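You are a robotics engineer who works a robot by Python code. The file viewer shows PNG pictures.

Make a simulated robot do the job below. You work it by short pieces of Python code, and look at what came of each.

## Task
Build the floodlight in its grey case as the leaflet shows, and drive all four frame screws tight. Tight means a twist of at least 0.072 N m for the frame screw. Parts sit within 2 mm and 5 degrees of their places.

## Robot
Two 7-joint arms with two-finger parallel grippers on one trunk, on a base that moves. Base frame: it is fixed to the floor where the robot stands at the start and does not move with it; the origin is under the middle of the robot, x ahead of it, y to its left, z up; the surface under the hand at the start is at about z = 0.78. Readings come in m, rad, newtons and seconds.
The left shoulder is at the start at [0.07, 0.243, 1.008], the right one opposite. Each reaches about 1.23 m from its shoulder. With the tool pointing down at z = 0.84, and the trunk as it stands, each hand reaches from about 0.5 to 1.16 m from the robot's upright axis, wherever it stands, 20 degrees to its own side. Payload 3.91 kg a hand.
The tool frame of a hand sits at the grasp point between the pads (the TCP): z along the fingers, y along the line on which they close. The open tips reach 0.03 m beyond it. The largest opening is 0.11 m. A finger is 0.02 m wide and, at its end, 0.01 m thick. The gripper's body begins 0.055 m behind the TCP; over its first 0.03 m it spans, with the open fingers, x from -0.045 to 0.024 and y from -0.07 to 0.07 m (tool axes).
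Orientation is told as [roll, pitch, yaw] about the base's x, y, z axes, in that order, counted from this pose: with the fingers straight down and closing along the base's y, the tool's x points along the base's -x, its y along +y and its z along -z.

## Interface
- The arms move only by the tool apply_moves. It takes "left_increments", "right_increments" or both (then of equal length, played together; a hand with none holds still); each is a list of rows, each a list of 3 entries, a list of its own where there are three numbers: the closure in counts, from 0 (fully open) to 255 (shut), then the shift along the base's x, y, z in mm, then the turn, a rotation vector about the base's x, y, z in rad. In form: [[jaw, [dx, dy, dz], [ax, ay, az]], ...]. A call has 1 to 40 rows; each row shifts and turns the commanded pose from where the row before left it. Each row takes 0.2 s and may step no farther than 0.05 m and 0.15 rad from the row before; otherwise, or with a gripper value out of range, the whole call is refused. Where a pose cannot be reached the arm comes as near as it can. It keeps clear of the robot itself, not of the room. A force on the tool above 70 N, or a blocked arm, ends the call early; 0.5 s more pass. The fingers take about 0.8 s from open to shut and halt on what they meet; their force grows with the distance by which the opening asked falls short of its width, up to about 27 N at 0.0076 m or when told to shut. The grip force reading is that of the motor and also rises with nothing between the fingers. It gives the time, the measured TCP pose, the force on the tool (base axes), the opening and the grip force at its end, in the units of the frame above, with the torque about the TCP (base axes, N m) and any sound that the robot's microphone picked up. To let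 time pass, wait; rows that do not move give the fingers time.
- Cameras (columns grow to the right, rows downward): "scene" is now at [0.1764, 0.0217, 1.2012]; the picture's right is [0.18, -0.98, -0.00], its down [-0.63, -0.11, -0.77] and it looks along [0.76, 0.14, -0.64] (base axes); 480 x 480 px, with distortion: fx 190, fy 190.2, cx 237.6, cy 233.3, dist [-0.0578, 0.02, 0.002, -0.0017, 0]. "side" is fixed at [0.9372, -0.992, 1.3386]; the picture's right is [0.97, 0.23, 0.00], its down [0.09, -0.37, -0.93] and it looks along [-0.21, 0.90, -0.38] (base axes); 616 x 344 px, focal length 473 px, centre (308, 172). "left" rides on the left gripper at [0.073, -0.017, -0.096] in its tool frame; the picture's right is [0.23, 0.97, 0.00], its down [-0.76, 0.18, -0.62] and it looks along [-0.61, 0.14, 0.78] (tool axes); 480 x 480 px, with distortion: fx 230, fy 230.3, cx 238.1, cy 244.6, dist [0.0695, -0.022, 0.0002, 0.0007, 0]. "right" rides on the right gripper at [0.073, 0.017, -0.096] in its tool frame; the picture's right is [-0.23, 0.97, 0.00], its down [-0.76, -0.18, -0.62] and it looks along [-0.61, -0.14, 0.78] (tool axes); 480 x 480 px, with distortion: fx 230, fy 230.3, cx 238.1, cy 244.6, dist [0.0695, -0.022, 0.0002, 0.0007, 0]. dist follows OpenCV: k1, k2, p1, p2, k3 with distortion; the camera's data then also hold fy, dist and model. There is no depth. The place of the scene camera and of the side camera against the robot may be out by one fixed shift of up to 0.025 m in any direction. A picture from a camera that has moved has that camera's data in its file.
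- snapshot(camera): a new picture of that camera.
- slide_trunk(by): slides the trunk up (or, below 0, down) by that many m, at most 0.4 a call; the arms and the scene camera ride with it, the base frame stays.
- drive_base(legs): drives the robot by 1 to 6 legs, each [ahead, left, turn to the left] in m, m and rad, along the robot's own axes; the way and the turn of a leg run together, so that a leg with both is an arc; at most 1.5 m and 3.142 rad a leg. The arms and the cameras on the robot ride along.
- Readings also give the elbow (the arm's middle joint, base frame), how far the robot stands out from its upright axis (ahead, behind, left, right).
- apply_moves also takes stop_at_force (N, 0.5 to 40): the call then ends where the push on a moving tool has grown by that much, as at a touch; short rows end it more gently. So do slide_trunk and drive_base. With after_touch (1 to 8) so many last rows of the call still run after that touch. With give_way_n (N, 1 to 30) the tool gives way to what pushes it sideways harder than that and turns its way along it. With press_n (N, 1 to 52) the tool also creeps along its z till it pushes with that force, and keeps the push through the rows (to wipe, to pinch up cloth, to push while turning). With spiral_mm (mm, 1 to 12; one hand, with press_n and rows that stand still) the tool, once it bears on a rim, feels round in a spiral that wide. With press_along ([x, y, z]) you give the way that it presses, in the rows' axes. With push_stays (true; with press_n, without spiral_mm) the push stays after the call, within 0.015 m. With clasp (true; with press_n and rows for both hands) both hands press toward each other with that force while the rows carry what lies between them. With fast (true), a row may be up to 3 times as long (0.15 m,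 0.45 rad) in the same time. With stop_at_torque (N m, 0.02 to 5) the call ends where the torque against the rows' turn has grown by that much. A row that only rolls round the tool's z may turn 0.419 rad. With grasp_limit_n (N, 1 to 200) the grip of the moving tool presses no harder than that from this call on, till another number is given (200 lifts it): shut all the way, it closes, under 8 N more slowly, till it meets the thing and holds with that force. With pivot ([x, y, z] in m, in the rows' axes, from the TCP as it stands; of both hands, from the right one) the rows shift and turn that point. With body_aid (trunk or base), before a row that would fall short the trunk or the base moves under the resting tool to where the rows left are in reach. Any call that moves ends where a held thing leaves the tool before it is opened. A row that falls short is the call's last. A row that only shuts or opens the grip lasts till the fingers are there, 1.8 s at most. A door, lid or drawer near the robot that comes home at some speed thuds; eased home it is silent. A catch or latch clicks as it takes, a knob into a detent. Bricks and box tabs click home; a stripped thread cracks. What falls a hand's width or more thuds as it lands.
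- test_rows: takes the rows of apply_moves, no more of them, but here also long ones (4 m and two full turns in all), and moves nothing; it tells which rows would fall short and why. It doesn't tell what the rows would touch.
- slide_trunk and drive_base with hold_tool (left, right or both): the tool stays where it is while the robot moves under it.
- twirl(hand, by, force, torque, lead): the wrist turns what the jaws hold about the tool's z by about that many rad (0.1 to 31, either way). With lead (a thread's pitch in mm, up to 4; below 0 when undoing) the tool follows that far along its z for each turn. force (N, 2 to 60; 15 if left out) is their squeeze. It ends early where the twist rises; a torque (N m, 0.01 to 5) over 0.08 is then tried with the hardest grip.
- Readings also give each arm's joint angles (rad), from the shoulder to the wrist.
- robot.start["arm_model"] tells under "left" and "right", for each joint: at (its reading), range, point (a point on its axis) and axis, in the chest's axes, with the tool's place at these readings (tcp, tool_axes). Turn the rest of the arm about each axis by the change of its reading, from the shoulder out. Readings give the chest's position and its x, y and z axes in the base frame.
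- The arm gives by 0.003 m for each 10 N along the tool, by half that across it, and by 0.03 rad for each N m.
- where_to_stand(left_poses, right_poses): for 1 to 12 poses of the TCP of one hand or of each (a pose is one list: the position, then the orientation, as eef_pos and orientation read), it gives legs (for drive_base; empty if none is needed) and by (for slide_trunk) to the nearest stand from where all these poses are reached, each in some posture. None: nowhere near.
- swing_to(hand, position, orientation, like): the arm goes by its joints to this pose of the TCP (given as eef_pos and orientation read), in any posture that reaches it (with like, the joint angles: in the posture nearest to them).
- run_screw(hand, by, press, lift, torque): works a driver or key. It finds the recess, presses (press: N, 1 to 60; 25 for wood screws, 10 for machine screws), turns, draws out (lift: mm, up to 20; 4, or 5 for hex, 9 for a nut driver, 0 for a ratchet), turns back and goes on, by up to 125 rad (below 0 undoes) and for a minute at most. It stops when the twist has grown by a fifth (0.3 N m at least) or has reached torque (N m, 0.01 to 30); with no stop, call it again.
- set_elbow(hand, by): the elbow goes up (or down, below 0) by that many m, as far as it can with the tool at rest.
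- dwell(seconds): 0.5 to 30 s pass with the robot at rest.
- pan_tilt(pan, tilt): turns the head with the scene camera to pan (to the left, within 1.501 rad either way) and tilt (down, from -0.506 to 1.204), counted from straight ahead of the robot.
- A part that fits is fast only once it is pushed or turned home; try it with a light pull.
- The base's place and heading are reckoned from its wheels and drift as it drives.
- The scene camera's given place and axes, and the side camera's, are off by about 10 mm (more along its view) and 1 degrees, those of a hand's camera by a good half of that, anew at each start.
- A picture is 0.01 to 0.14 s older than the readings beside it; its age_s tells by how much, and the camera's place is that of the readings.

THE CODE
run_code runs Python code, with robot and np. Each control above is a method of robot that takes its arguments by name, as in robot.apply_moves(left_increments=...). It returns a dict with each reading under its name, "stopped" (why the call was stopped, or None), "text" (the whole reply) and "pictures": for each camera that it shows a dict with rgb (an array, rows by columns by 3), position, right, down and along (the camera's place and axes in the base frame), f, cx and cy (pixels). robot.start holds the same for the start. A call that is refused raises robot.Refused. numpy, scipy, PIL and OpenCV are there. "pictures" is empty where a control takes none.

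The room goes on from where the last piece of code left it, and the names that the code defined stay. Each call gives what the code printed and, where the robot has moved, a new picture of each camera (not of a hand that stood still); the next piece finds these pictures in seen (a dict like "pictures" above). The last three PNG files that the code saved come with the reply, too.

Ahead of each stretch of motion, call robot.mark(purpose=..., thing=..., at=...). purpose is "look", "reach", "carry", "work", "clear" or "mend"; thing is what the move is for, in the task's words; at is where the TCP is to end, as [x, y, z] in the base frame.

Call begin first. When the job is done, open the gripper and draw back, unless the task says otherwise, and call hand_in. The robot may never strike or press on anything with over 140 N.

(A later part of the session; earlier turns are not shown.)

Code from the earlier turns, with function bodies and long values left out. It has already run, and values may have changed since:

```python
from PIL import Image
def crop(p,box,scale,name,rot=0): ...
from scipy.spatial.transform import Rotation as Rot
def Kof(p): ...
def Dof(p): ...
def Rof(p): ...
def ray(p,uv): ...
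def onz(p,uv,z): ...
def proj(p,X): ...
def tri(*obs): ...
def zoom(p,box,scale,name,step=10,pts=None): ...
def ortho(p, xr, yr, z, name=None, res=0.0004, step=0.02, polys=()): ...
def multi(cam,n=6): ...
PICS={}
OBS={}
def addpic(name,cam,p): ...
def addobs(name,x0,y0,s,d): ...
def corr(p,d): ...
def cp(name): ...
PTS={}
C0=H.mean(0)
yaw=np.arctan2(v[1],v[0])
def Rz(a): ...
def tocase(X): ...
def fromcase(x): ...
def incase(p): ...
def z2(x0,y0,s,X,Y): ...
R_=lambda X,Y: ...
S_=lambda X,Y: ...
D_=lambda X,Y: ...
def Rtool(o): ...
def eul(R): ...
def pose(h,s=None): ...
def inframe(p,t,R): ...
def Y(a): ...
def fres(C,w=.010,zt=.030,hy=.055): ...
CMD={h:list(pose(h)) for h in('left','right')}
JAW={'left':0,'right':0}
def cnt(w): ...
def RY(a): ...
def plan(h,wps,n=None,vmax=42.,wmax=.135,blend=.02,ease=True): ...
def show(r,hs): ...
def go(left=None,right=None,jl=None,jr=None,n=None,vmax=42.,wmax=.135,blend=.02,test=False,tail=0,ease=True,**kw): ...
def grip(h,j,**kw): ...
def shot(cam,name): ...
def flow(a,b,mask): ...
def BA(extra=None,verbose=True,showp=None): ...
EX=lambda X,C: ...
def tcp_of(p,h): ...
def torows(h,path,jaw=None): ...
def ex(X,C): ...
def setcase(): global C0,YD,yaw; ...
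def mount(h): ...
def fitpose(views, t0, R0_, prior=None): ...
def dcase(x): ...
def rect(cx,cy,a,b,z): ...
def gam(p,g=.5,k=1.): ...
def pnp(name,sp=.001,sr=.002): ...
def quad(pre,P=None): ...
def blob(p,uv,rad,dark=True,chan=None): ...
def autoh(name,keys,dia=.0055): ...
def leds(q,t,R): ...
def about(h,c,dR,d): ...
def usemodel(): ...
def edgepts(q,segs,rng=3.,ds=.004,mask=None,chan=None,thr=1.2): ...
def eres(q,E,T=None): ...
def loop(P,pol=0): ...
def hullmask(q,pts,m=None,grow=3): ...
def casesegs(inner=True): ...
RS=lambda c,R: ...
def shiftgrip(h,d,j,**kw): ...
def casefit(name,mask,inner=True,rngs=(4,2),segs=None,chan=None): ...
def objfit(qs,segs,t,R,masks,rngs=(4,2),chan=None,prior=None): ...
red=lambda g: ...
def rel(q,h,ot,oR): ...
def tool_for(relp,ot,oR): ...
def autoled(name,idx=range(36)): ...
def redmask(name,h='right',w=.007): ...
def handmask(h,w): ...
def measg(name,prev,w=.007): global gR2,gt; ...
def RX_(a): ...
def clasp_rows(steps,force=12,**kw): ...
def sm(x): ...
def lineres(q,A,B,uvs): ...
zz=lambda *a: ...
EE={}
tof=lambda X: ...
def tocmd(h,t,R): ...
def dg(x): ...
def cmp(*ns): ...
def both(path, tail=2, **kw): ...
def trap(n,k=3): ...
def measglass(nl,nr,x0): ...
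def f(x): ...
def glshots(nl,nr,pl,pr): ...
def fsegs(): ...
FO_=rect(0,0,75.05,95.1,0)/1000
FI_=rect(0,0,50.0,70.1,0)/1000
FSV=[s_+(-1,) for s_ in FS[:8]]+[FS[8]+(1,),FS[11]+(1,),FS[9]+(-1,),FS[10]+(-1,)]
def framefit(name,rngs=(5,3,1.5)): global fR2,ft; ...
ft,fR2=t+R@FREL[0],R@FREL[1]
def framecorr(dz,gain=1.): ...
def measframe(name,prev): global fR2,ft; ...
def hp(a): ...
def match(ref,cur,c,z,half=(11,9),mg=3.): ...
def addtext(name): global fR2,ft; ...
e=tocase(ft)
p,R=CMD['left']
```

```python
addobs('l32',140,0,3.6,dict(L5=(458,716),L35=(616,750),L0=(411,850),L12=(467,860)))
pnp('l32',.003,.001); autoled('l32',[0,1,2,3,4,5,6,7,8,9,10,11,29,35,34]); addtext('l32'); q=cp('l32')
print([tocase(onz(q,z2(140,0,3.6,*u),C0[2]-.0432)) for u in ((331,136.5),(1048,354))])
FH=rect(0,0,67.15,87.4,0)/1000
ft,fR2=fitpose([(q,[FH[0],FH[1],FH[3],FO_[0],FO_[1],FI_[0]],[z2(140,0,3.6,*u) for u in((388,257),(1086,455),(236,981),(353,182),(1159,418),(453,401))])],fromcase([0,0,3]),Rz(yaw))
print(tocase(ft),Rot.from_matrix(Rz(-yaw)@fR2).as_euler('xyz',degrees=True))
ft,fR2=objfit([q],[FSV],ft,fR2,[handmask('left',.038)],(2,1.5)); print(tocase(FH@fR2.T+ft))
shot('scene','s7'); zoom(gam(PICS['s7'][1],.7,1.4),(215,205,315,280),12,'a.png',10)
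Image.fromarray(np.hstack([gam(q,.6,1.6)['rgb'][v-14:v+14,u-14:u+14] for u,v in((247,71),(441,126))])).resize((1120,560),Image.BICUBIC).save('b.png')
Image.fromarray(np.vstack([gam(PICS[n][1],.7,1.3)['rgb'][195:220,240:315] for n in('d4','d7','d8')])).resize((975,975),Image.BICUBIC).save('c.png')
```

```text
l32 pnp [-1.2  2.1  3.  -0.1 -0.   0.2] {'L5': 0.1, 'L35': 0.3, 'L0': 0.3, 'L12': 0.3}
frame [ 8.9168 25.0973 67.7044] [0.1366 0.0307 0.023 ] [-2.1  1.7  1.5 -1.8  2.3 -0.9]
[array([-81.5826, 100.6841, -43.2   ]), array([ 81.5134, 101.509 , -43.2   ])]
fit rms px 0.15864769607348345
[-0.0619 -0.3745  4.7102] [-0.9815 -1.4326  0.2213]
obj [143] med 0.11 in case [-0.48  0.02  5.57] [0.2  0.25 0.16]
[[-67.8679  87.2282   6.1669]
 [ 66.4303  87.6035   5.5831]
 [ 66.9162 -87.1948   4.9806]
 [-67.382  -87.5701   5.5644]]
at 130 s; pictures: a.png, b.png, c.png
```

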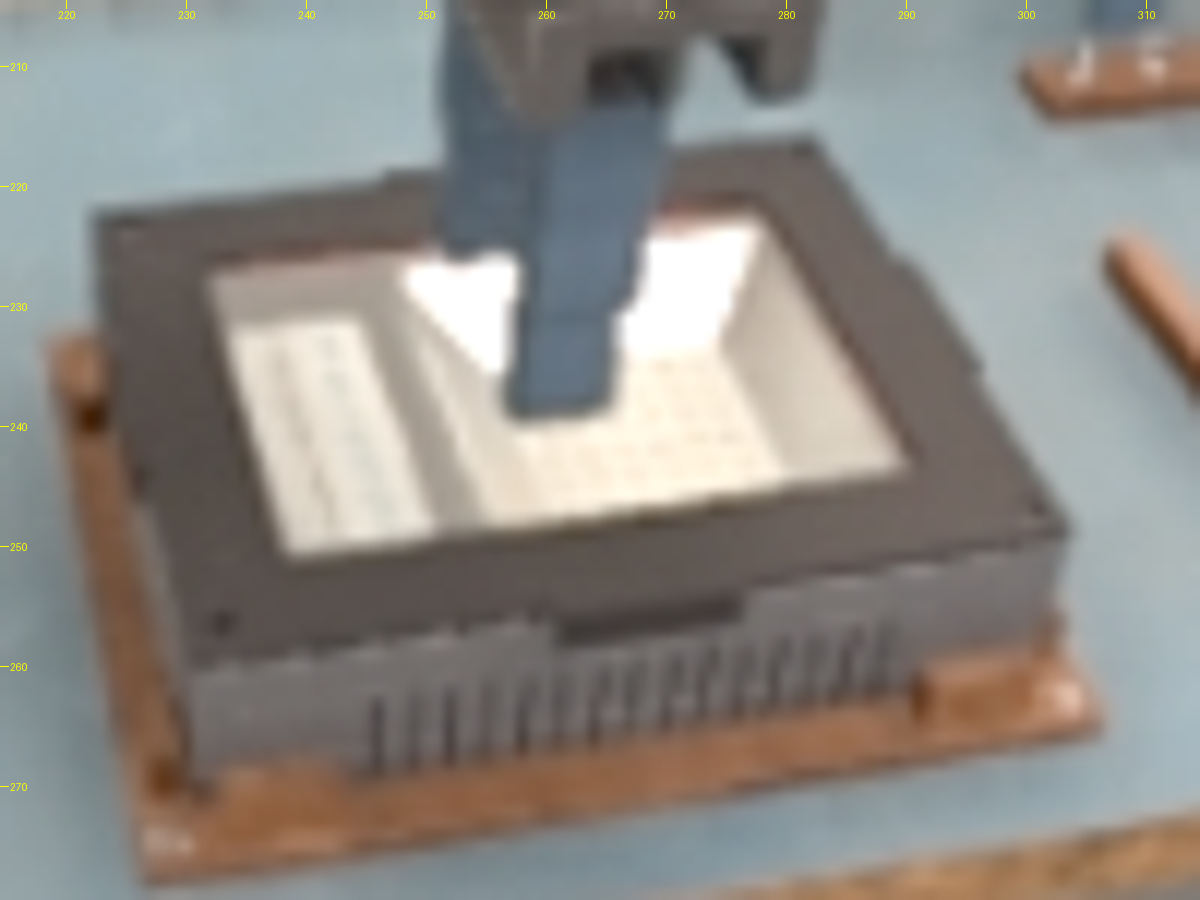

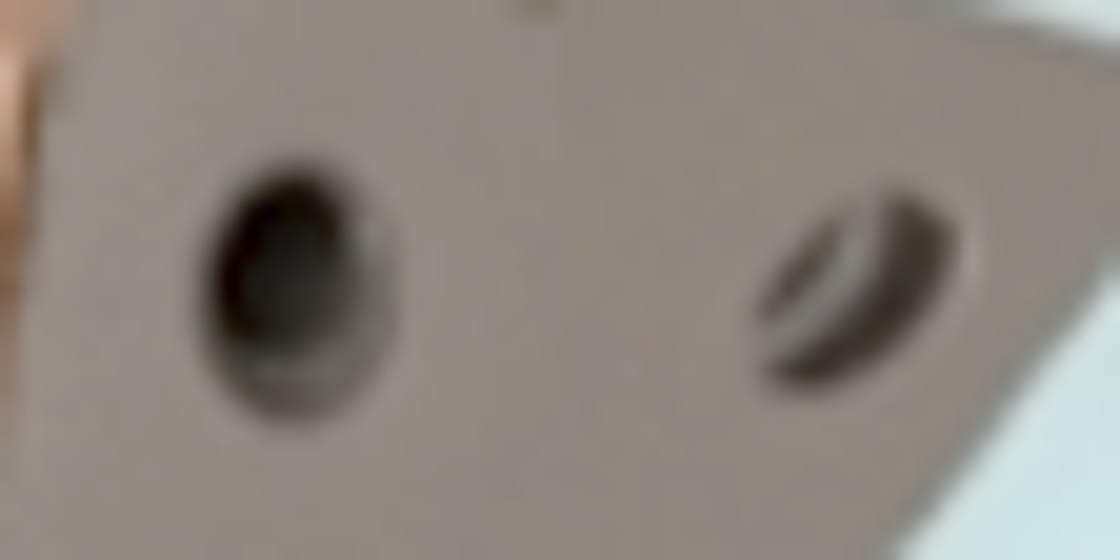

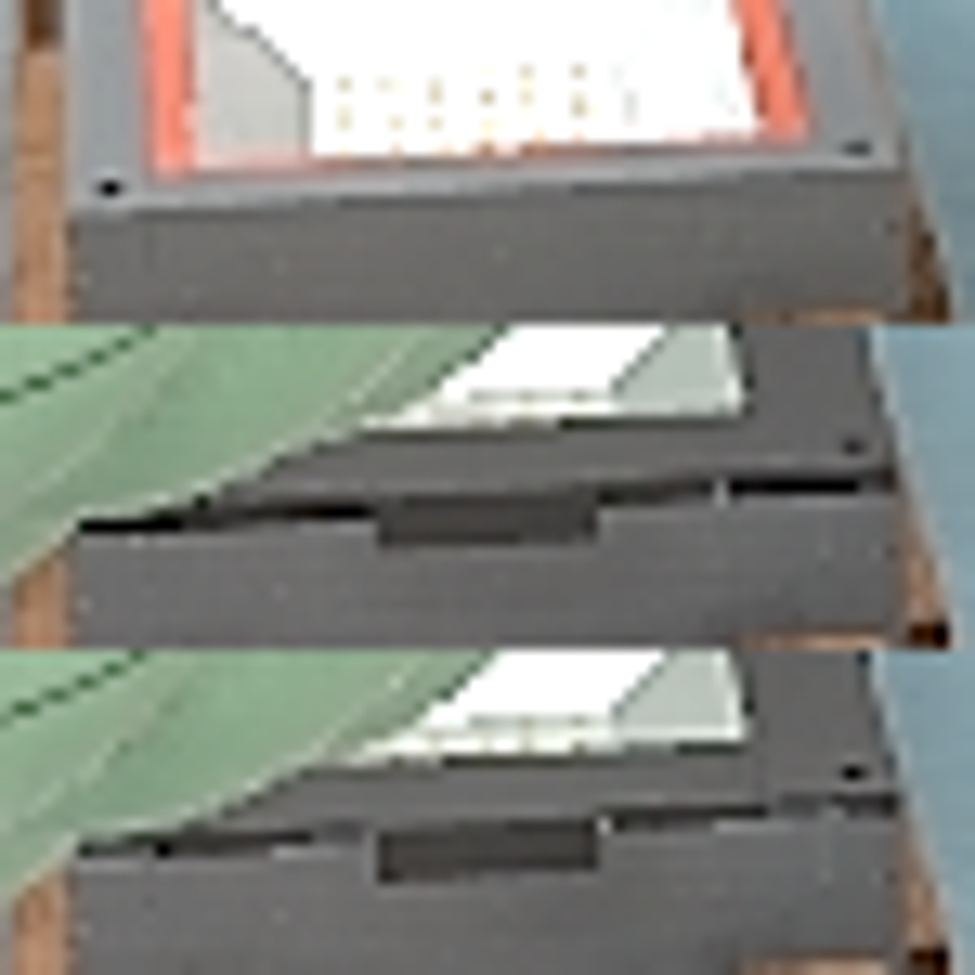

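```python
addobs('r41',180,160,8,dict(s1=(441,386),s2=(503,606),s3=(553,790),s4=(595,947)))
for i in(1,2,3,4): print(tri(*[(cp(n),OBS[(n,'s%d'%i)]) for n in('r1','right0','side0','r41')]))
q=pnp('r41',.001,.002); t,R=tcp_of(q,'right'); EE['right']=(t,R); print((t-CMD['right'][0])*1000,np.degrees(eul(R)))
XF=-.0012
def screwgrip(i): return PTS['s%d'%i]+RY(YD-90)@[-XF,0,0]+[0,0,.0279]
pr,Rr=tocmd('right',screwgrip(1),RY(YD-90))
tl=np.array([.60,.36,.98])
robot.mark(purpose='reach',thing='frame screw 1',at=pr.tolist())
go(left=[(tl,RY(-85))],right=[(pr+[0,0,.009],Rr)],jl=cnt(70),vmax=40)
r=go(right=[(pr,None)],vmax=5,stop_at_force=4)
shot('right','r42'); zoom(PICS['r42'][1],(180,160,300,300),8,'a.png',20,pts=proj(mount('right'),[[XF,0,.0279]]))
```

```text
(array([ 0.827 , -0.1317,  0.7959]), [np.float64(0.001322095891767804), np.float64(0.0004602392402698571), np.float64(0.0007580943348353165), np.float64(0.0013853979355475526)])
(array([ 0.8358, -0.1548,  0.7949]), [np.float64(0.0008521750177221152), np.float64(0.0004949903825812336), np.float64(0.0006776148820614995), np.float64(0.0013258677392068757)])
(array([ 0.8445, -0.1773,  0.7947]), [np.float64(0.0005794715869442816), np.float64(0.0006925099243449643), np.float64(0.000781738995047424), np.float64(0.0015592960630616043)])
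(array([ 0.8533, -0.2006,  0.7941]), [np.float64(0.0004754180444348951), np.float64(0.0006765706190404103), np.float64(0.000982271189678058), np.float64(0.0015372920975712252)])
r41 pnp [ 1.6 -1.3 -0.1  0.5  0.2  1.1] {'s1': 0.4, 's2': 0.2, 's3': 0.2, 's4': 0.2}
[1.9127 3.2524 1.7161] [  0.3175   0.2279 -68.9237]
t 133.0 stopped: None {"left joints allow a turn about the tool's z of": [2.443, -3.491], "right joints allow a turn about the tool's z of": [3.84, -1.92]}
left [0.5994, 0.3621, 0.9794] [  0.11   0.11 -84.91] err [-0.6  2.1 -0.6] [ 0.12 -0.1   0.09] F [-0.6, -0.1, 0.7] T [0.01, 0.0, 0.0] w 0.0708 g 0.0 q [1.606, 1.211, -1.255, 2.162, 1.768, -1.847, -0.503]
right [0.8252, -0.1331, 0.8318] [  0.11  -0.23 -68.81] err [-0.3  0.6  2.2] [ 0.15 -0.4   0.18] F [-1.2, -0.5, -0.2] T [0.03, 0.0, -0.03] w 0.0201 g 0.0 q [1.595, 0.649, -1.571, 1.67, -1.56, 1.578, -0.918]
base [0.002, -0.0016, -0.0] chest [0.0092, 0.0013, 1.0113]
t 133.9 stopped: None {"right joints allow a turn about the tool's z of": [3.84, -1.92]}
right [0.8256, -0.1315, 0.8219] [  0.11  -0.23 -68.81] err [0.1 2.2 1.3] [ 0.15 -0.4   0.18] F [-0.5, 0.4, 0.5] T [0.0, 0.0, 0.01] w 0.0201 g 0.0 q [1.587, 0.649, -1.576, 1.672, -1.569, 1.569, -0.916]
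base [0.002, -0.0016, -0.0] chest [0.0093, 0.0012, 1.0117]
at 134 s; pictures: scene, right, left, side, a.png
```

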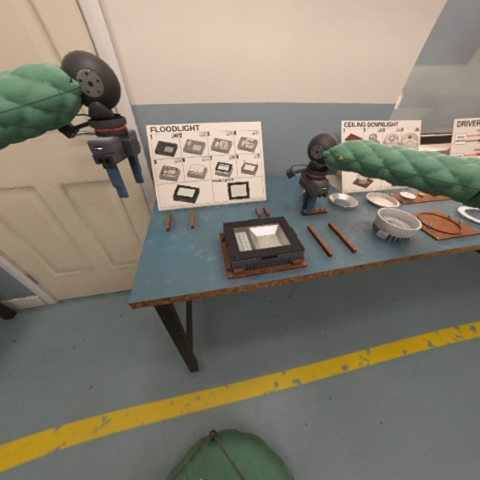

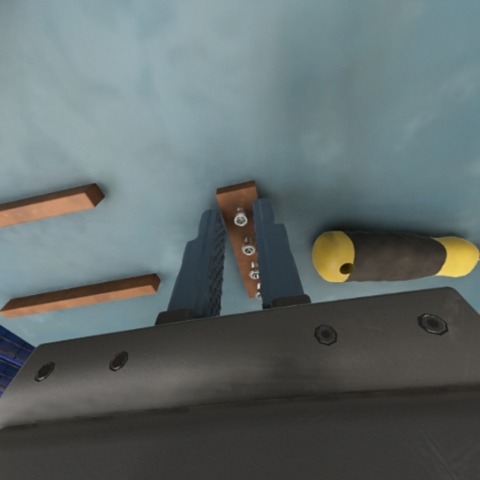

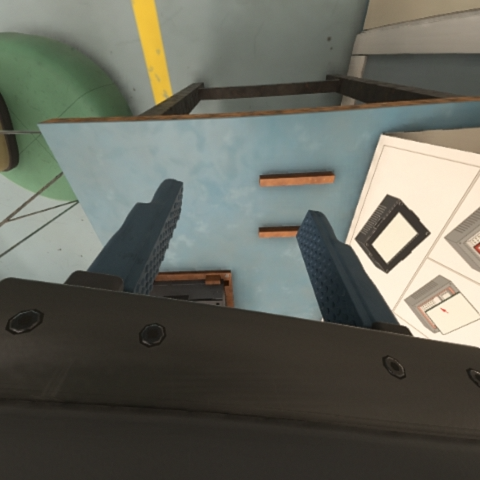

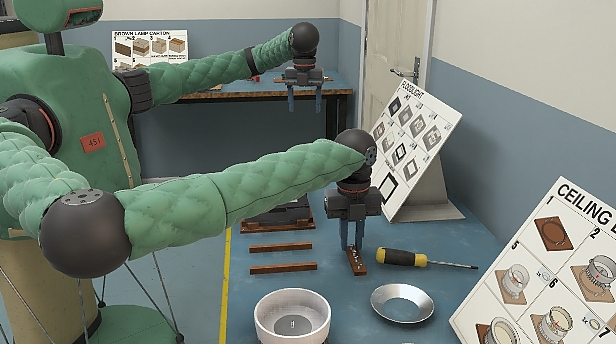

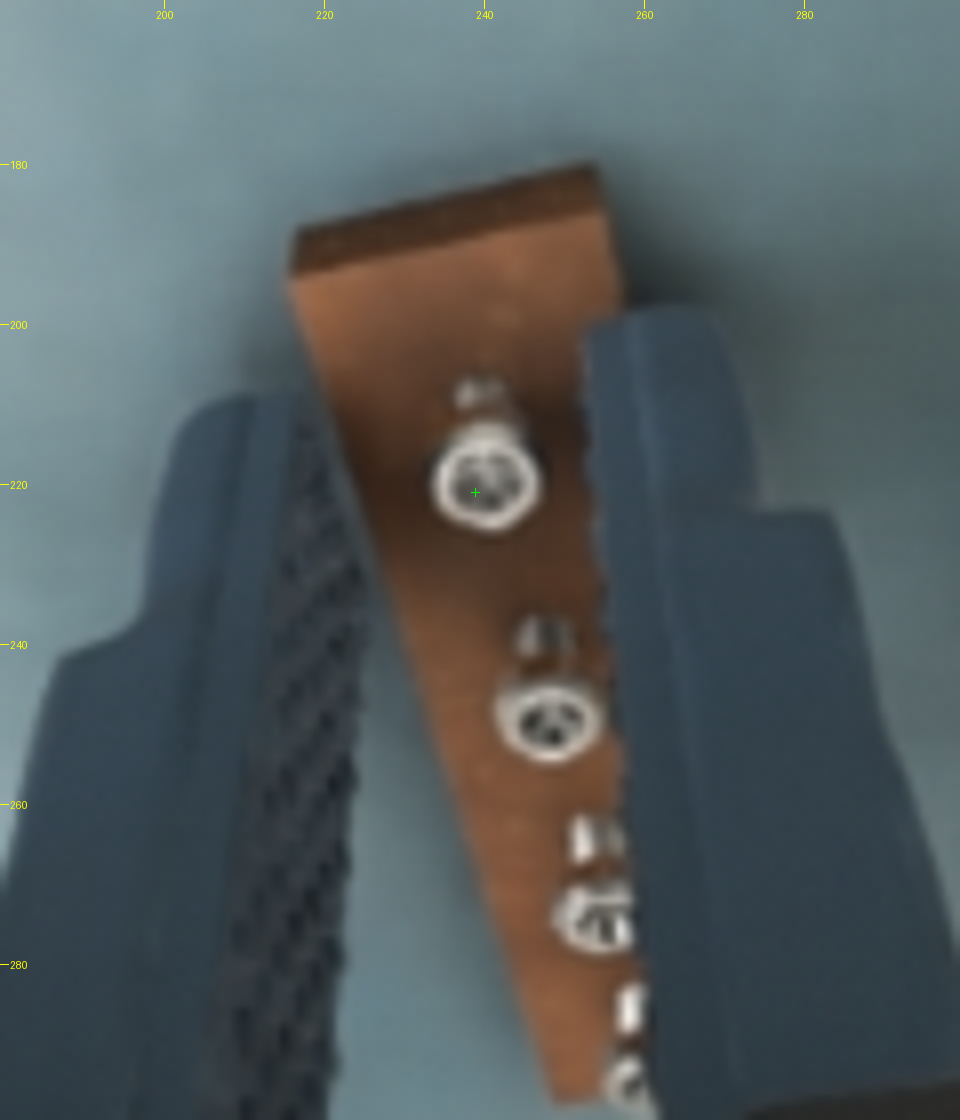

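```python
addobs('r42',180,160,8,dict(s1=(487,483),s2=(551,723),s3=(603,920)))
q=pnp('r42',.001,.002); t,R=tcp_of(q,'right'); e=(PTS['s1']-t)@R*1000; print(e,(t-CMD['right'][0])*1000)
SOFF=t-CMD['right'][0]
r=shiftgrip('right',R@np.array([0,e[1],np.clip(e[2]-27.7,-1,1)]),255,grasp_limit_n=15)
SG=CMD['right'][0].copy(); SR=CMD['right'][1].copy()
assert .005<r['right_width']<.0095
shot('right','r43')
robot.mark(purpose='carry',thing='frame screw 1',at=fromcase([-67.15,87.4,45]).tolist())
p,R=CMD['right']; go(right=[(p+[0,0,.02],None)],vmax=7)
shot('right','r44'); shot('side','d9'); shot('scene','s8')
Image.fromarray(np.hstack([PICS[n][1]['rgb'][170:250,205:275] for n in('r43','r44')])).resize((1260,720),Image.BICUBIC).save('a.png')
zoom(PICS['d9'][1],(330,215,375,260),20,'b.png',10)
```

```text
r42 pnp [ 2.  -0.1 -0.2 -0.1  0.7  0.3] {'s1': 0.2, 's2': 0.2, 's3': 0.0}
[-0.0203  1.2577 27.0676] [1.0379 1.7646 0.8789]
t 135.2 stopped: None {"right joints allow a turn about the tool's z of": [3.84, -1.92]}
right [0.8266, -0.1317, 0.8237] [ -0.11   0.   -68.64] err [-0.   1.6  2.5] [ 0.29 -0.11  0.35] F [-0.6, 0.1, 0.7] T [0.02, -0.05, 0.0] w 0.0084 g 20.1 q [1.585, 0.648, -1.574, 1.665, -1.564, 1.571, -0.922]
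base [0.002, -0.0016, -0.0] chest [0.0093, 0.0012, 1.0117]
t 136.9 stopped: None {"right joints allow a turn about the tool's z of": [3.84, -1.92]}
right [0.8259, -0.1313, 0.8426] [ -0.11   0.   -68.64] err [-0.7  2.   1.4] [ 0.29 -0.11  0.35] F [0.7, -0.1, 0.5] T [0.0, 0.0, 0.0] w 0.0084 g 19.6 q [1.602, 0.646, -1.562, 1.665, -1.55, 1.592, -0.922]
base [0.002, -0.0016, -0.0] chest [0.0093, 0.0012, 1.0117]
at 137 s; pictures: scene, right, side, a.png, b.png
```

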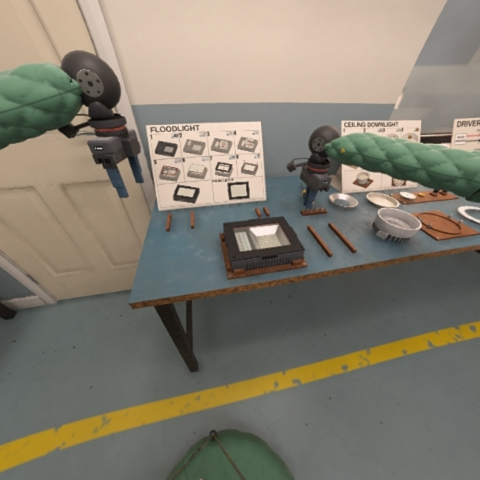

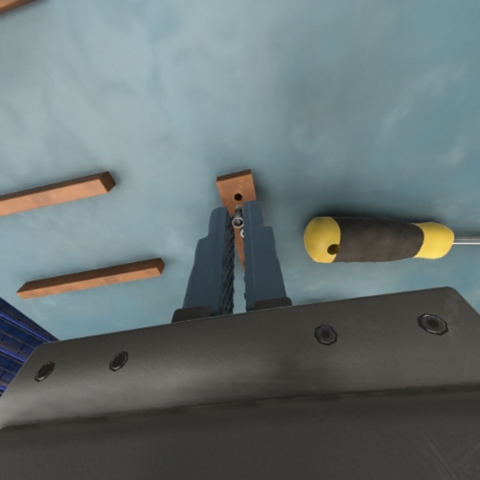

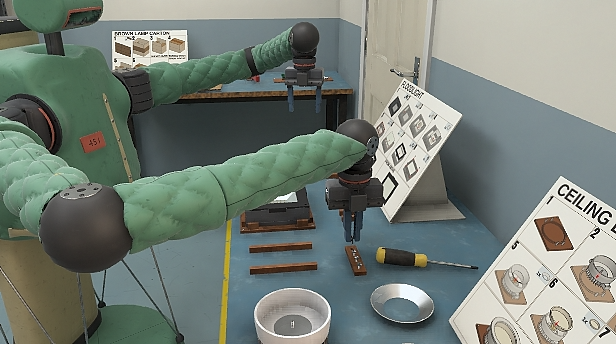

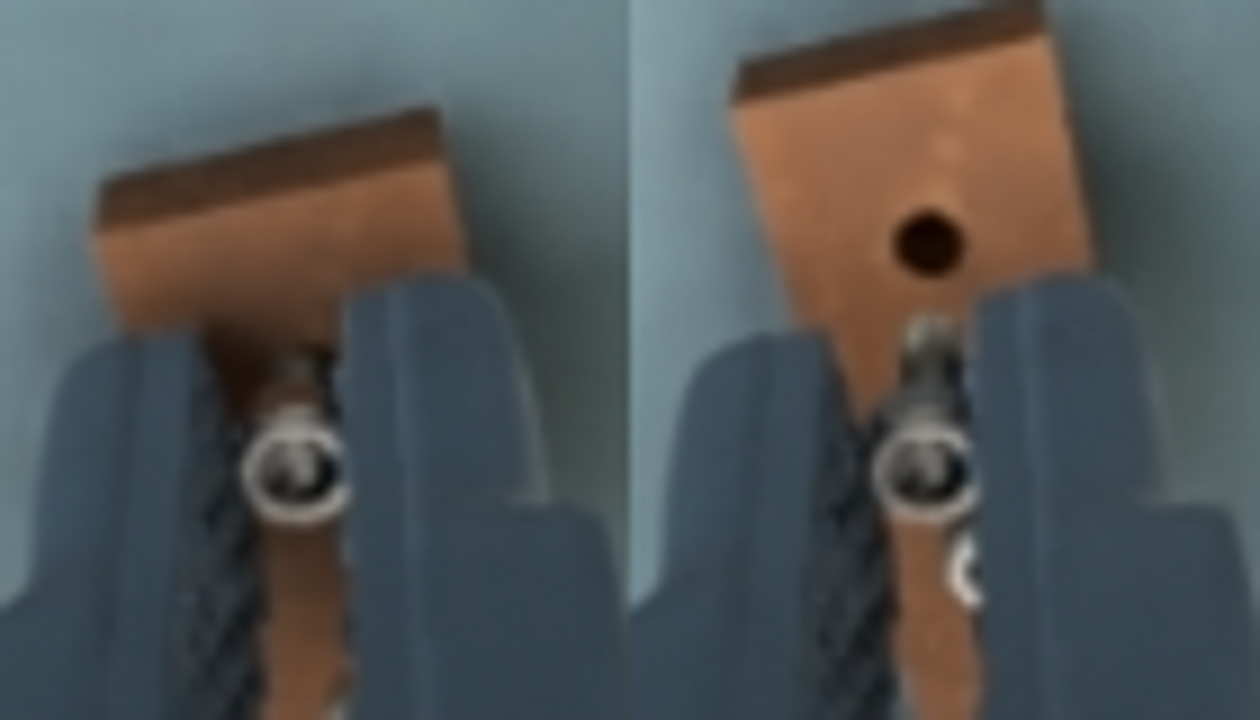

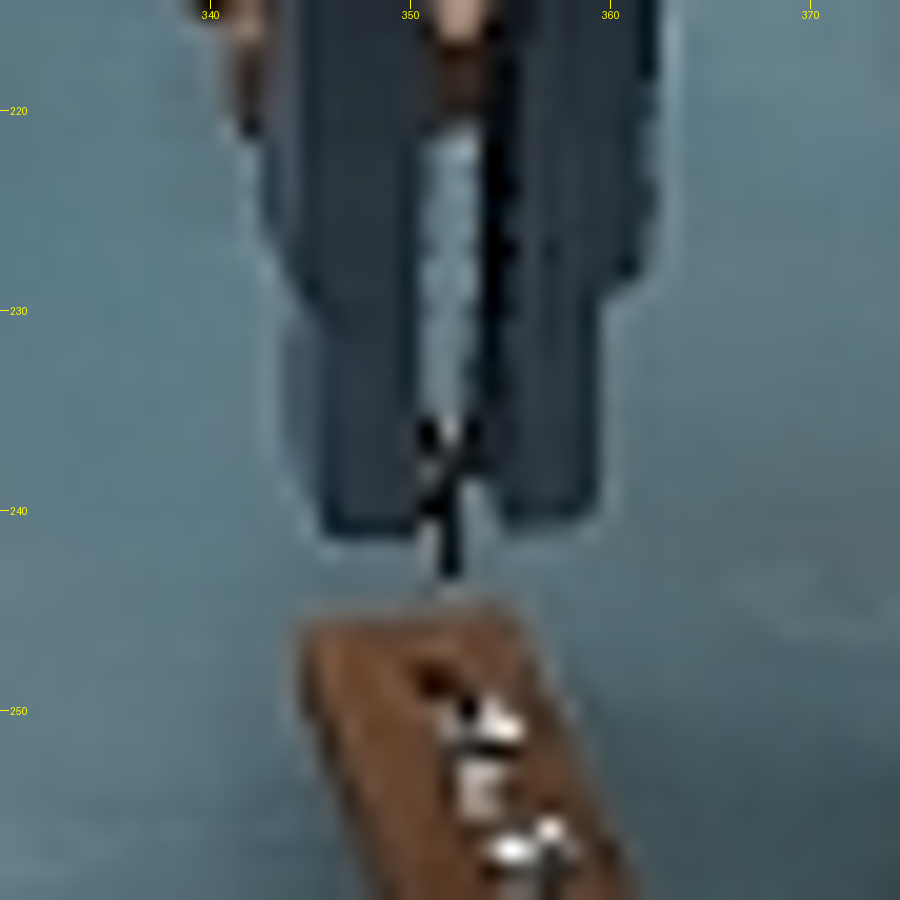

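```python
def tz(uv,z): return onz(mount('right'),uv,z)
print(tz((237.4,221.8),.0288),tz((238.1,207.5),.0438),tz((238.2,204.7),.0438))
STIP=np.array([-.0016,-.0007,.0438])
FH_W=FH@Rz(yaw+np.radians(.15)).T+fromcase([-.3,-.1,4.5])   # NL, FL, FR, NR
def overhole(k,dz): return FH_W[k]+[0,0,dz]-RY(YD-90)@STIP
tg=overhole(0,.006)-[0,-.001,.001]; p,R=CMD['right']
go(right=[([p[0]-.02,p[1]+.01,.885],None),([.70,-.05,.905],None),(tg+[.015,-.01,.018],RY(YD-90)),(tg,None)],vmax=40,blend=.015)
shot('right','r45'); zoom(gam(PICS['r45'][1],.7),(120,100,480,330),3.6,'a.png',20)
```

```text
[-0.0021 -0.0012  0.0288] [-0.0007 -0.0004  0.0438] [0.0013 0.0001 0.0438]
t 140.0 stopped: None {"right joints allow a turn about the tool's z of": [3.142, -2.793]}
right [0.514, 0.0802, 0.8849] [  0.11   0.29 -68.93] err [-0.1  1.2  3.9] [ 0.31 -0.    0.03] F [-0.5, -0.4, -0.2] T [0.01, 0.01, 0.0] w 0.0084 g 20.3 q [1.67, 0.4, -1.517, 2.19, -1.454, 1.587, -0.147]
base [0.002, -0.0016, -0.0] chest [0.0089, 0.0034, 1.0092]
at 140 s; pictures: scene, right, side, a.png
```

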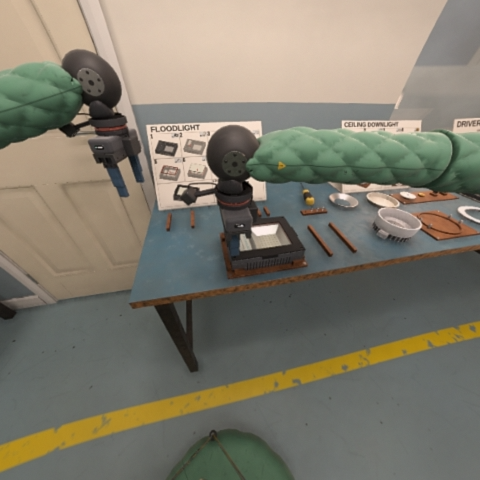

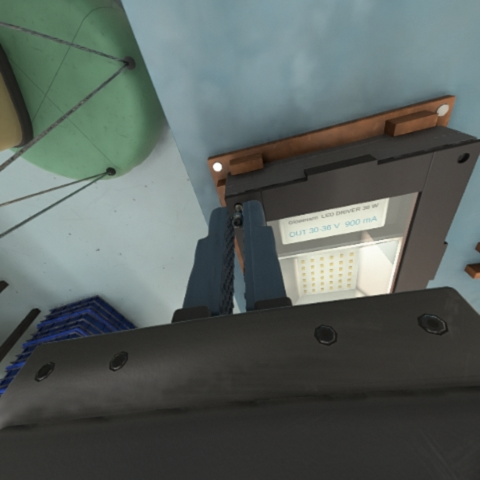

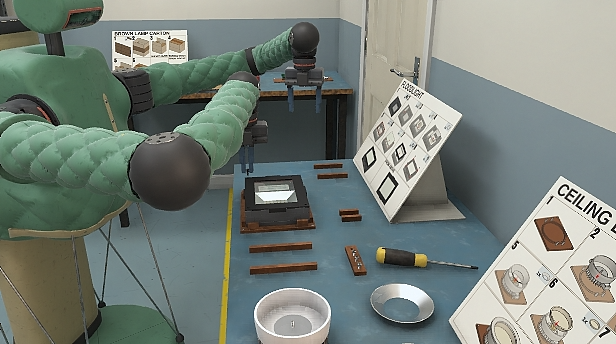

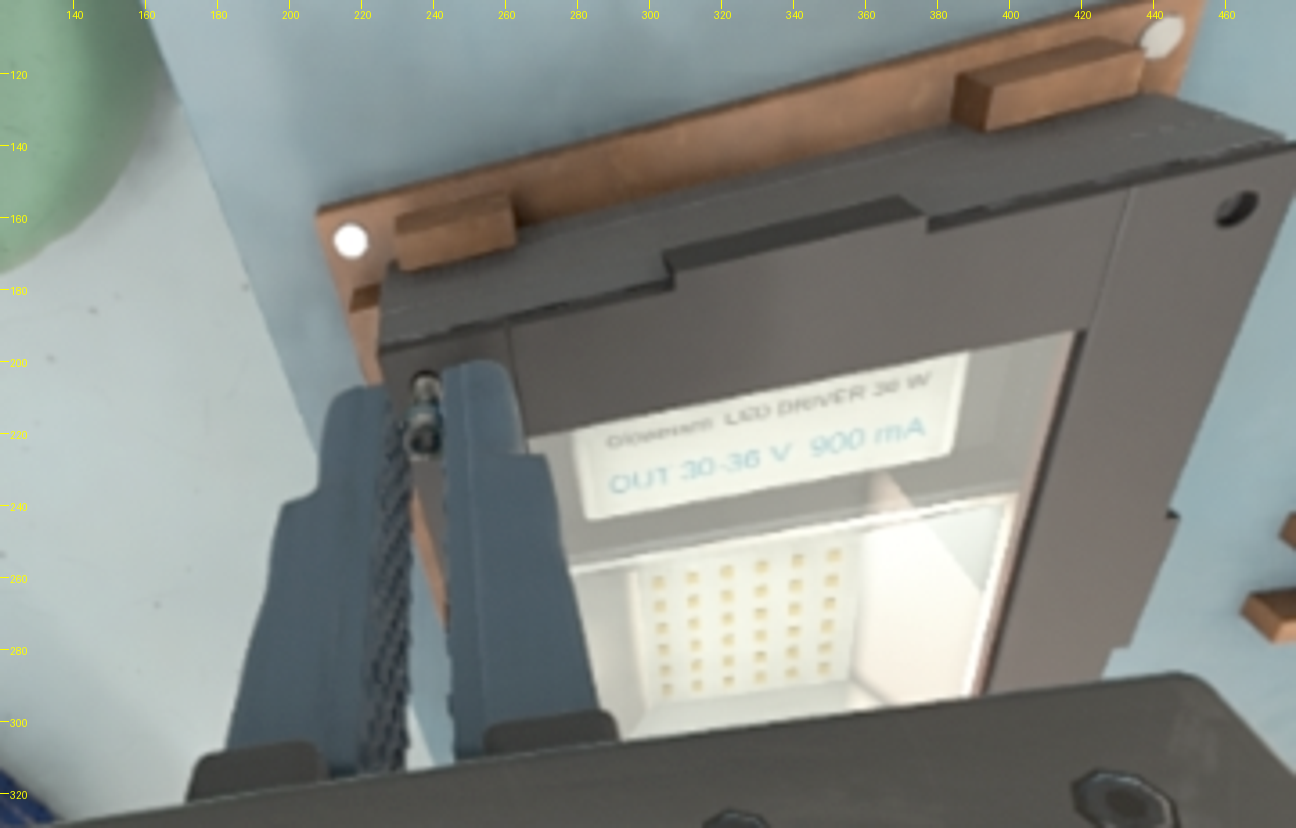

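```python
FP={}
for k,(sx,sy) in dict(NL=(-1,1),NR=(-1,-1),FL=(1,1),FR=(1,-1)).items():
    FP['h'+k]=[67.15*sx,87.4*sy,0];FP['o'+k]=[75.05*sx,95.1*sy,0];FP['w'+k]=[50*sx,70.1*sy,0];FP['s'+k]=[20*sx,98.2*sy,0];FP['l'+k]=[78.2*sx,20*sy,0]
def holeerr(name,box,sc,pts,hole,tip=None,h='right'):
    global ft,fR2
    q=cp(name)
    ft,fR2=fitpose([(q,np.array([FP[k] for k in pts])/1000,[z2(*box,sc,*u) for u in pts.values()])],fromcase([0,0,4.5]),Rz(yaw),[.01,.01,.01,.003,.003,.005])
    t,R=tcp_of(q,h); e=(t+R@(STIP if tip is None else tip)-ft)@fR2*1000-FP[hole]; print('frame',tocase(ft),Rot.from_matrix(Rz(-yaw)@fR2).as_euler('xyz',degrees=True),'tip-hole',e); return e
e=holeerr('r45',(120,100),3.6,dict(oNL=(379,356),hFL=(1236,208),wNL=(527,438),wFL=(1087,329),sNL=(673,277),sFL=(924,215),lFL=(1179,517),lFR=(1131,647)),'hNL')
zoom(gam(PICS['r45'][1],.6,1.3),(215,185,265,235),16,'a.png',10,pts=proj(cp('r45'),(np.array(FP['hNL'])/1000+[[.0032*np.cos(a),.0032*np.sin(a),0] for a in np.arange(0,6.28,.785)])@fR2.T+ft))
addobs('r45',120,100,3.6,dict(jNL=(351,241),jFL=(1161,37),L5=(658,583),L35=(834,554),L0=(667,690),L30=(825,668))); pnp('r45',.003,.002)
holeerr('r45',(120,100),3.6,dict(oNL=(379,356),hFL=(1236,208),wNL=(527,438),wFL=(1087,329),sNL=(673,277),sFL=(924,215),lFL=(1179,517),lFR=(1131,647)),'hNL')
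```

```text
fit rms px 0.37309492289715906
frame [ 0.9337 -0.2916  4.6941] [-0.0068 -0.2272  0.1801] tip-hole [0.5003 1.9714 7.5088]
r45 pnp [-0.6  0.  -0.1 -0.3 -0.7  1.6] {'jNL': 0.2, 'jFL': 0.1, 'L5': 0.2, 'L35': 0.4, 'L0': 0.2, 'L30': 0.3}
fit rms px 0.37320935094284774
frame [ 0.1025 -0.2556  4.874 ] [-0.0208 -0.2453  0.0845] tip-hole [0.5031 1.9768 7.4975]
at 140 s; pictures: a.png
```

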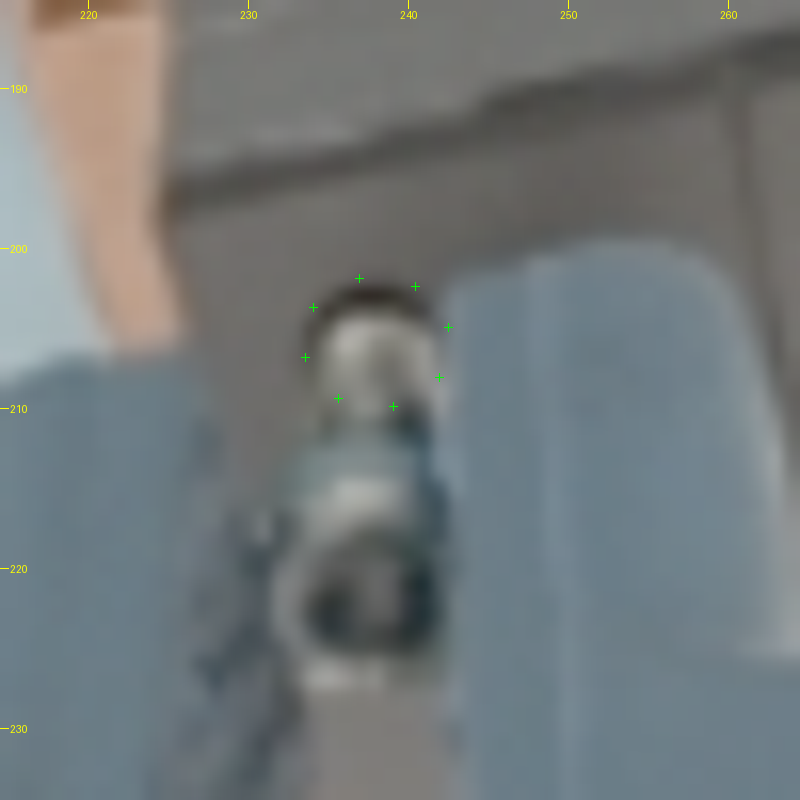

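```python
import inspect
print(CMD['right'], JAW, pose('right'))
print(FH_W, SG, SR, STIP)
print(FP)
p=shot('right','r46')
zoom(PICS['r46'][1],(160,150,320,310),6,'a.png')
```

```text
[array([0.5141, 0.079 , 0.881 ]), array([[-0.3591,  0.9333,  0.    ],
       [ 0.9333,  0.3591,  0.    ],
       [ 0.    ,  0.    , -1.    ]])] {'left': 92.72727272727273, 'right': 255} (array([0.514 , 0.0802, 0.8849]), array([[-0.3596,  0.9331,  0.0001],
       [ 0.9331,  0.3595,  0.0054],
       [ 0.005 ,  0.002 , -1.    ]]))
[[ 0.514   0.0762  0.8322]
 [ 0.6392  0.1248  0.8322]
 [ 0.7024 -0.0382  0.8322]
 [ 0.5772 -0.0867  0.8322]] [ 0.8266 -0.1333  0.8212] [[-0.3586  0.9335 -0.0037]
 [ 0.9335  0.3586 -0.0057]
 [-0.004  -0.0055 -1.    ]] [-0.0016 -0.0007  0.0438]
{'hNL': [-67.15, 87.4, 0], 'oNL': [-75.05, 95.1, 0], 'wNL': [-50, 70.1, 0], 'sNL': [-20, 98.2, 0], 'lNL': [-78.2, 20, 0], 'hNR': [-67.15, -87.4, 0], 'oNR': [-75.05, -95.1, 0], 'wNR': [-50, -70.1, 0], 'sNR': [-20, -98.2, 0], 'lNR': [-78.2, -20, 0], 'hFL': [67.15, 87.4, 0], 'oFL': [75.05, 95.1, 0], 'wFL': [50, 70.1, 0], 'sFL': [20, 98.2, 0], 'lFL': [78.2, 20, 0], 'hFR': [67.15, -87.4, 0], 'oFR': [75.05, -95.1, 0], 'wFR': [50, -70.1, 0], 'sFR': [20, -98.2, 0], 'lFR': [78.2, -20, 0]}
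at 140 s; pictures: a.png
```

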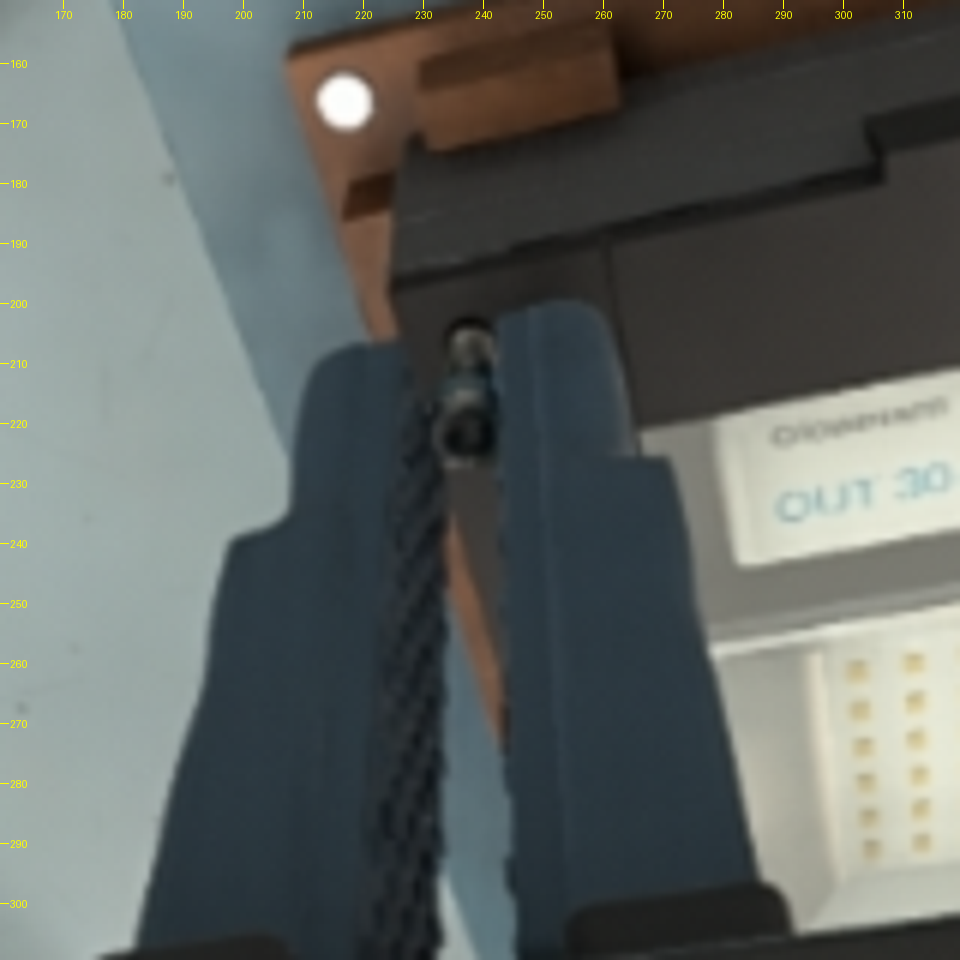

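```python
tgt=CMD['right'][0]+dcase([-0.4,-2.3,-5.0])
robot.mark(purpose='carry',thing='frame screw 1',at=list(map(float,overhole(0,-.006))))
r=go(right=[(tgt,None)],n=3,tail=1,stop_at_force=3)
p=shot('right','r47')
zoom(gam(PICS['r47'][1],.7,1.2),(200,170,300,270),9,'a.png')
```

```text
t 140.9 stopped: None {"right joints allow a turn about the tool's z of": [3.142, -2.793]}
right [0.5151, 0.0778, 0.8774] [  0.11   0.34 -68.93] err [0.5 1.1 1.4] [0.36 0.02 0.03] F [0.0, 0.4, -0.6] T [0.01, -0.01, 0.0] w 0.0084 g 19.7 q [1.663, 0.405, -1.524, 2.194, -1.463, 1.583, -0.147]
base [0.002, -0.0016, -0.0] chest [0.0088, 0.0033, 1.0091]
at 141 s; pictures: scene, right, side, a.png
```

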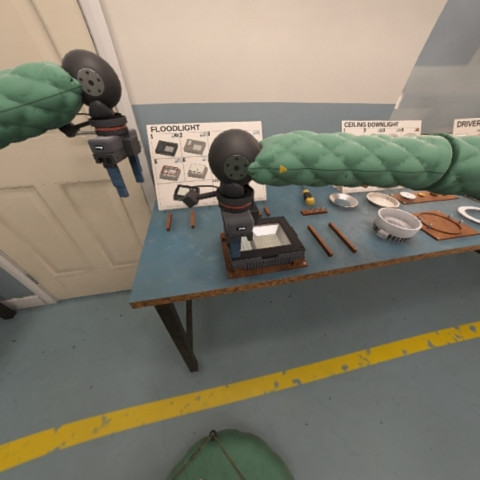

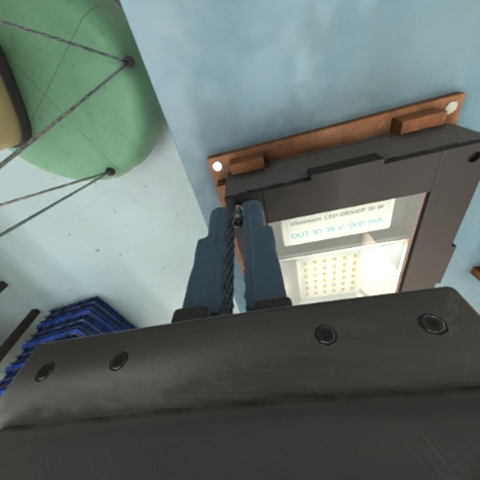

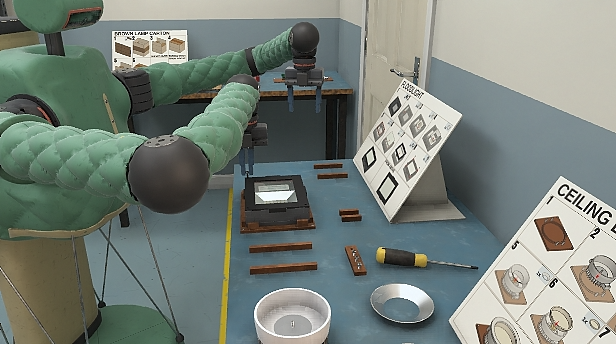

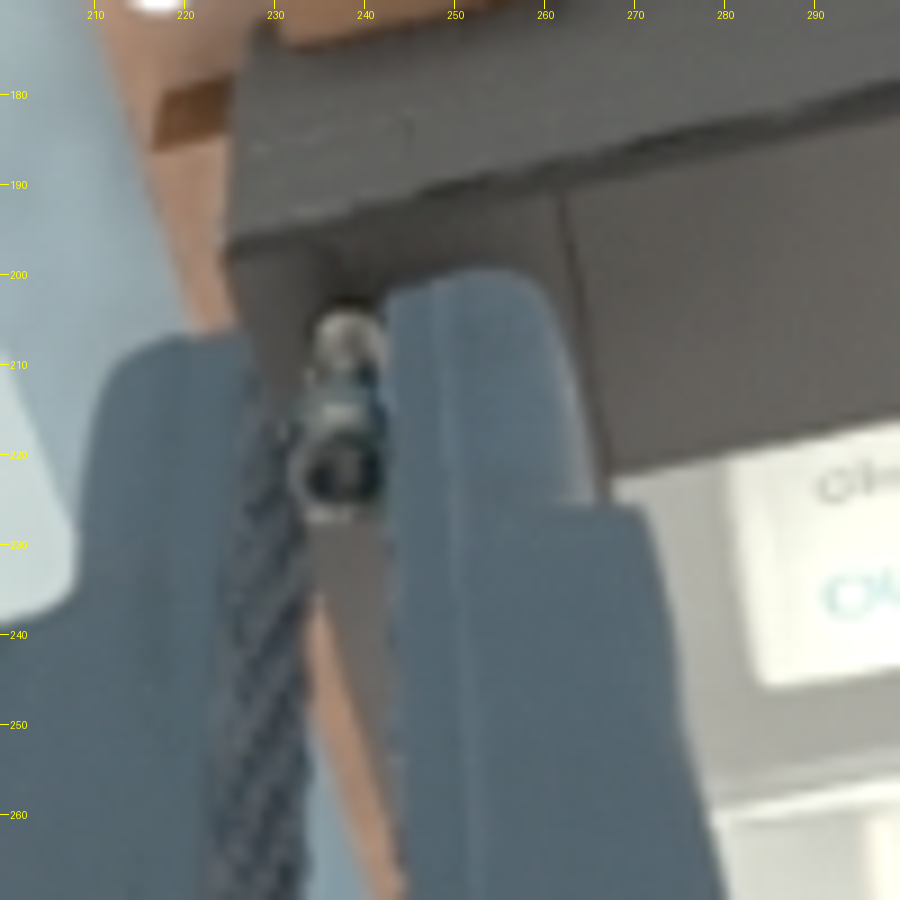

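```python
q=cp('r47')
ks=['oNL','sNL','sFL','hFL','wFL','hNL']
uv=proj(q,[ft+fR2@np.array(FP[k])/1000 for k in ks]); print(dict(zip(ks,uv.round(1).tolist())))
zoom(gam(PICS['r47'][1],.7,1.2),(210,130,480,260),5,'a.png',pts=uv)
print(tcp_of(q,'right')[0])
```

```text
{'oNL': [223.7, 199.3], 'sNL': [310.0, 175.7], 'sFL': [382.8, 159.0], 'hFL': [473.0, 157.0], 'wFL': [429.3, 191.9], 'hNL': [238.2, 207.1]}
[0.5146 0.0776 0.8778]
at 141 s; pictures: a.png
```

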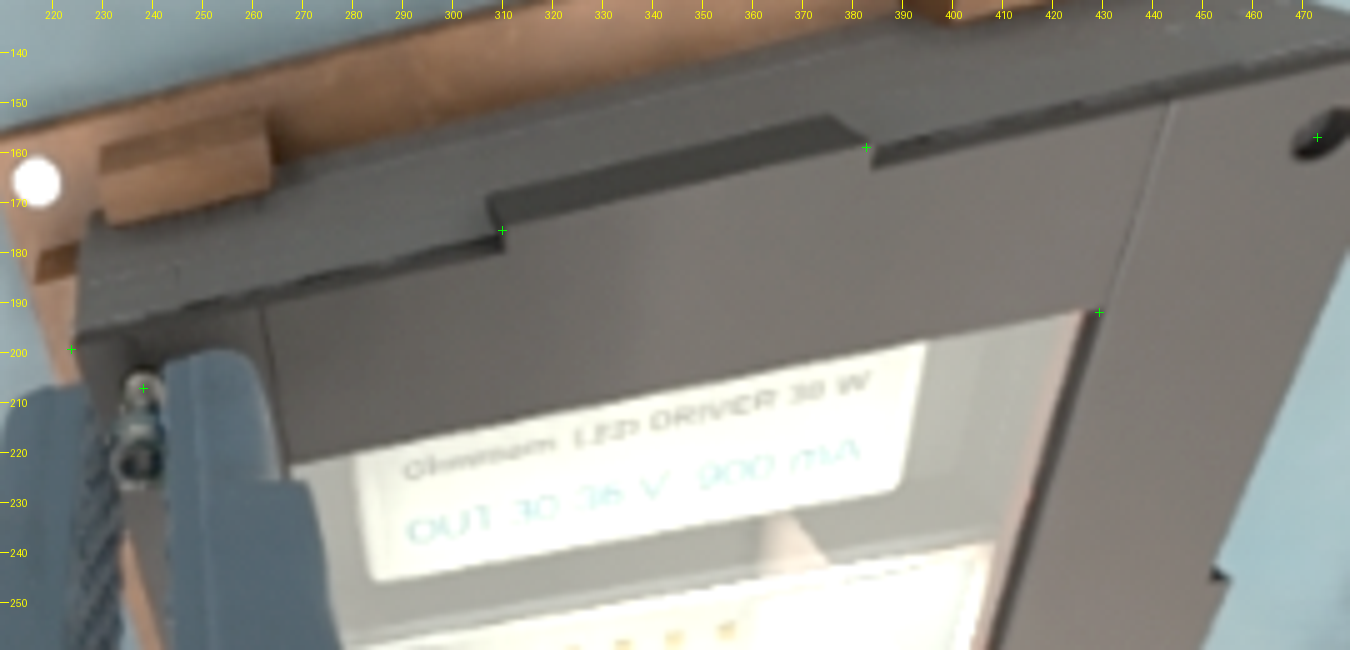

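```python
e=holeerr('r47',(210,130),5,{'oNL':(76,346),'sNL':(503,228),'sFL':(868,145),'hFL':(1322,134),'wFL':(1101,310),'wNL':(290,466)},'hNL')
t,R=tcp_of(cp('r47'),'right'); print(proj(cp('r47'),[t+R@STIP]), proj(cp('r47'),[ft+fR2@np.array(FP['hNL'])/1000]))
```

```text
fit rms px 0.24299046388540707
frame [ 0.3998 -0.0403  4.603 ] [ 0.0048 -0.2663  0.0627] tip-hole [-0.4618 -0.4954  1.9305]
[[238.0413 208.7421]] [[238.5618 206.5242]]
at 141 s; pictures: none, as the robot has not moved
```

```python
tgt=CMD['right'][0]+dcase([0.2,0.1,-11.0])
r=go(right=[(tgt,None)],n=9,ease=False,tail=2,stop_at_force=2.5)
p=shot('right','r48')
print(tcp_of(cp('r48'),'right')[0])
zoom(gam(PICS['r48'][1],.7,1.2),(200,170,300,270),9,'a.png')
```

```text
t 142.0 stopped: stopped in row 3 (right hand): the force on the tool changed by as much as was asked; the commanded pose now lies on the row's line, as far along as the tool got {"right joints allow a turn about the tool's z of": [3.142, -2.793], 'stopped in row 3 (right hand)': "the force on the tool changed by as much as was asked; the commanded pose now lies on the row's line, as far along as the tool got"}
right [0.5152, 0.0782, 0.8767] [  0.11   0.34 -68.93] err [0. 0. 0.] [0. 0. 0.] F [0.3, -0.1, 0.4] T [0.02, 0.02, 0.04] w 0.0084 g 20.1 q [1.662, 0.403, -1.524, 2.194, -1.464, 1.581, -0.147]
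base [0.002, -0.0016, -0.0] chest [0.0087, 0.0034, 1.0091]
[0.5145 0.0776 0.8763]
at 142 s; pictures: scene, side, a.png
```

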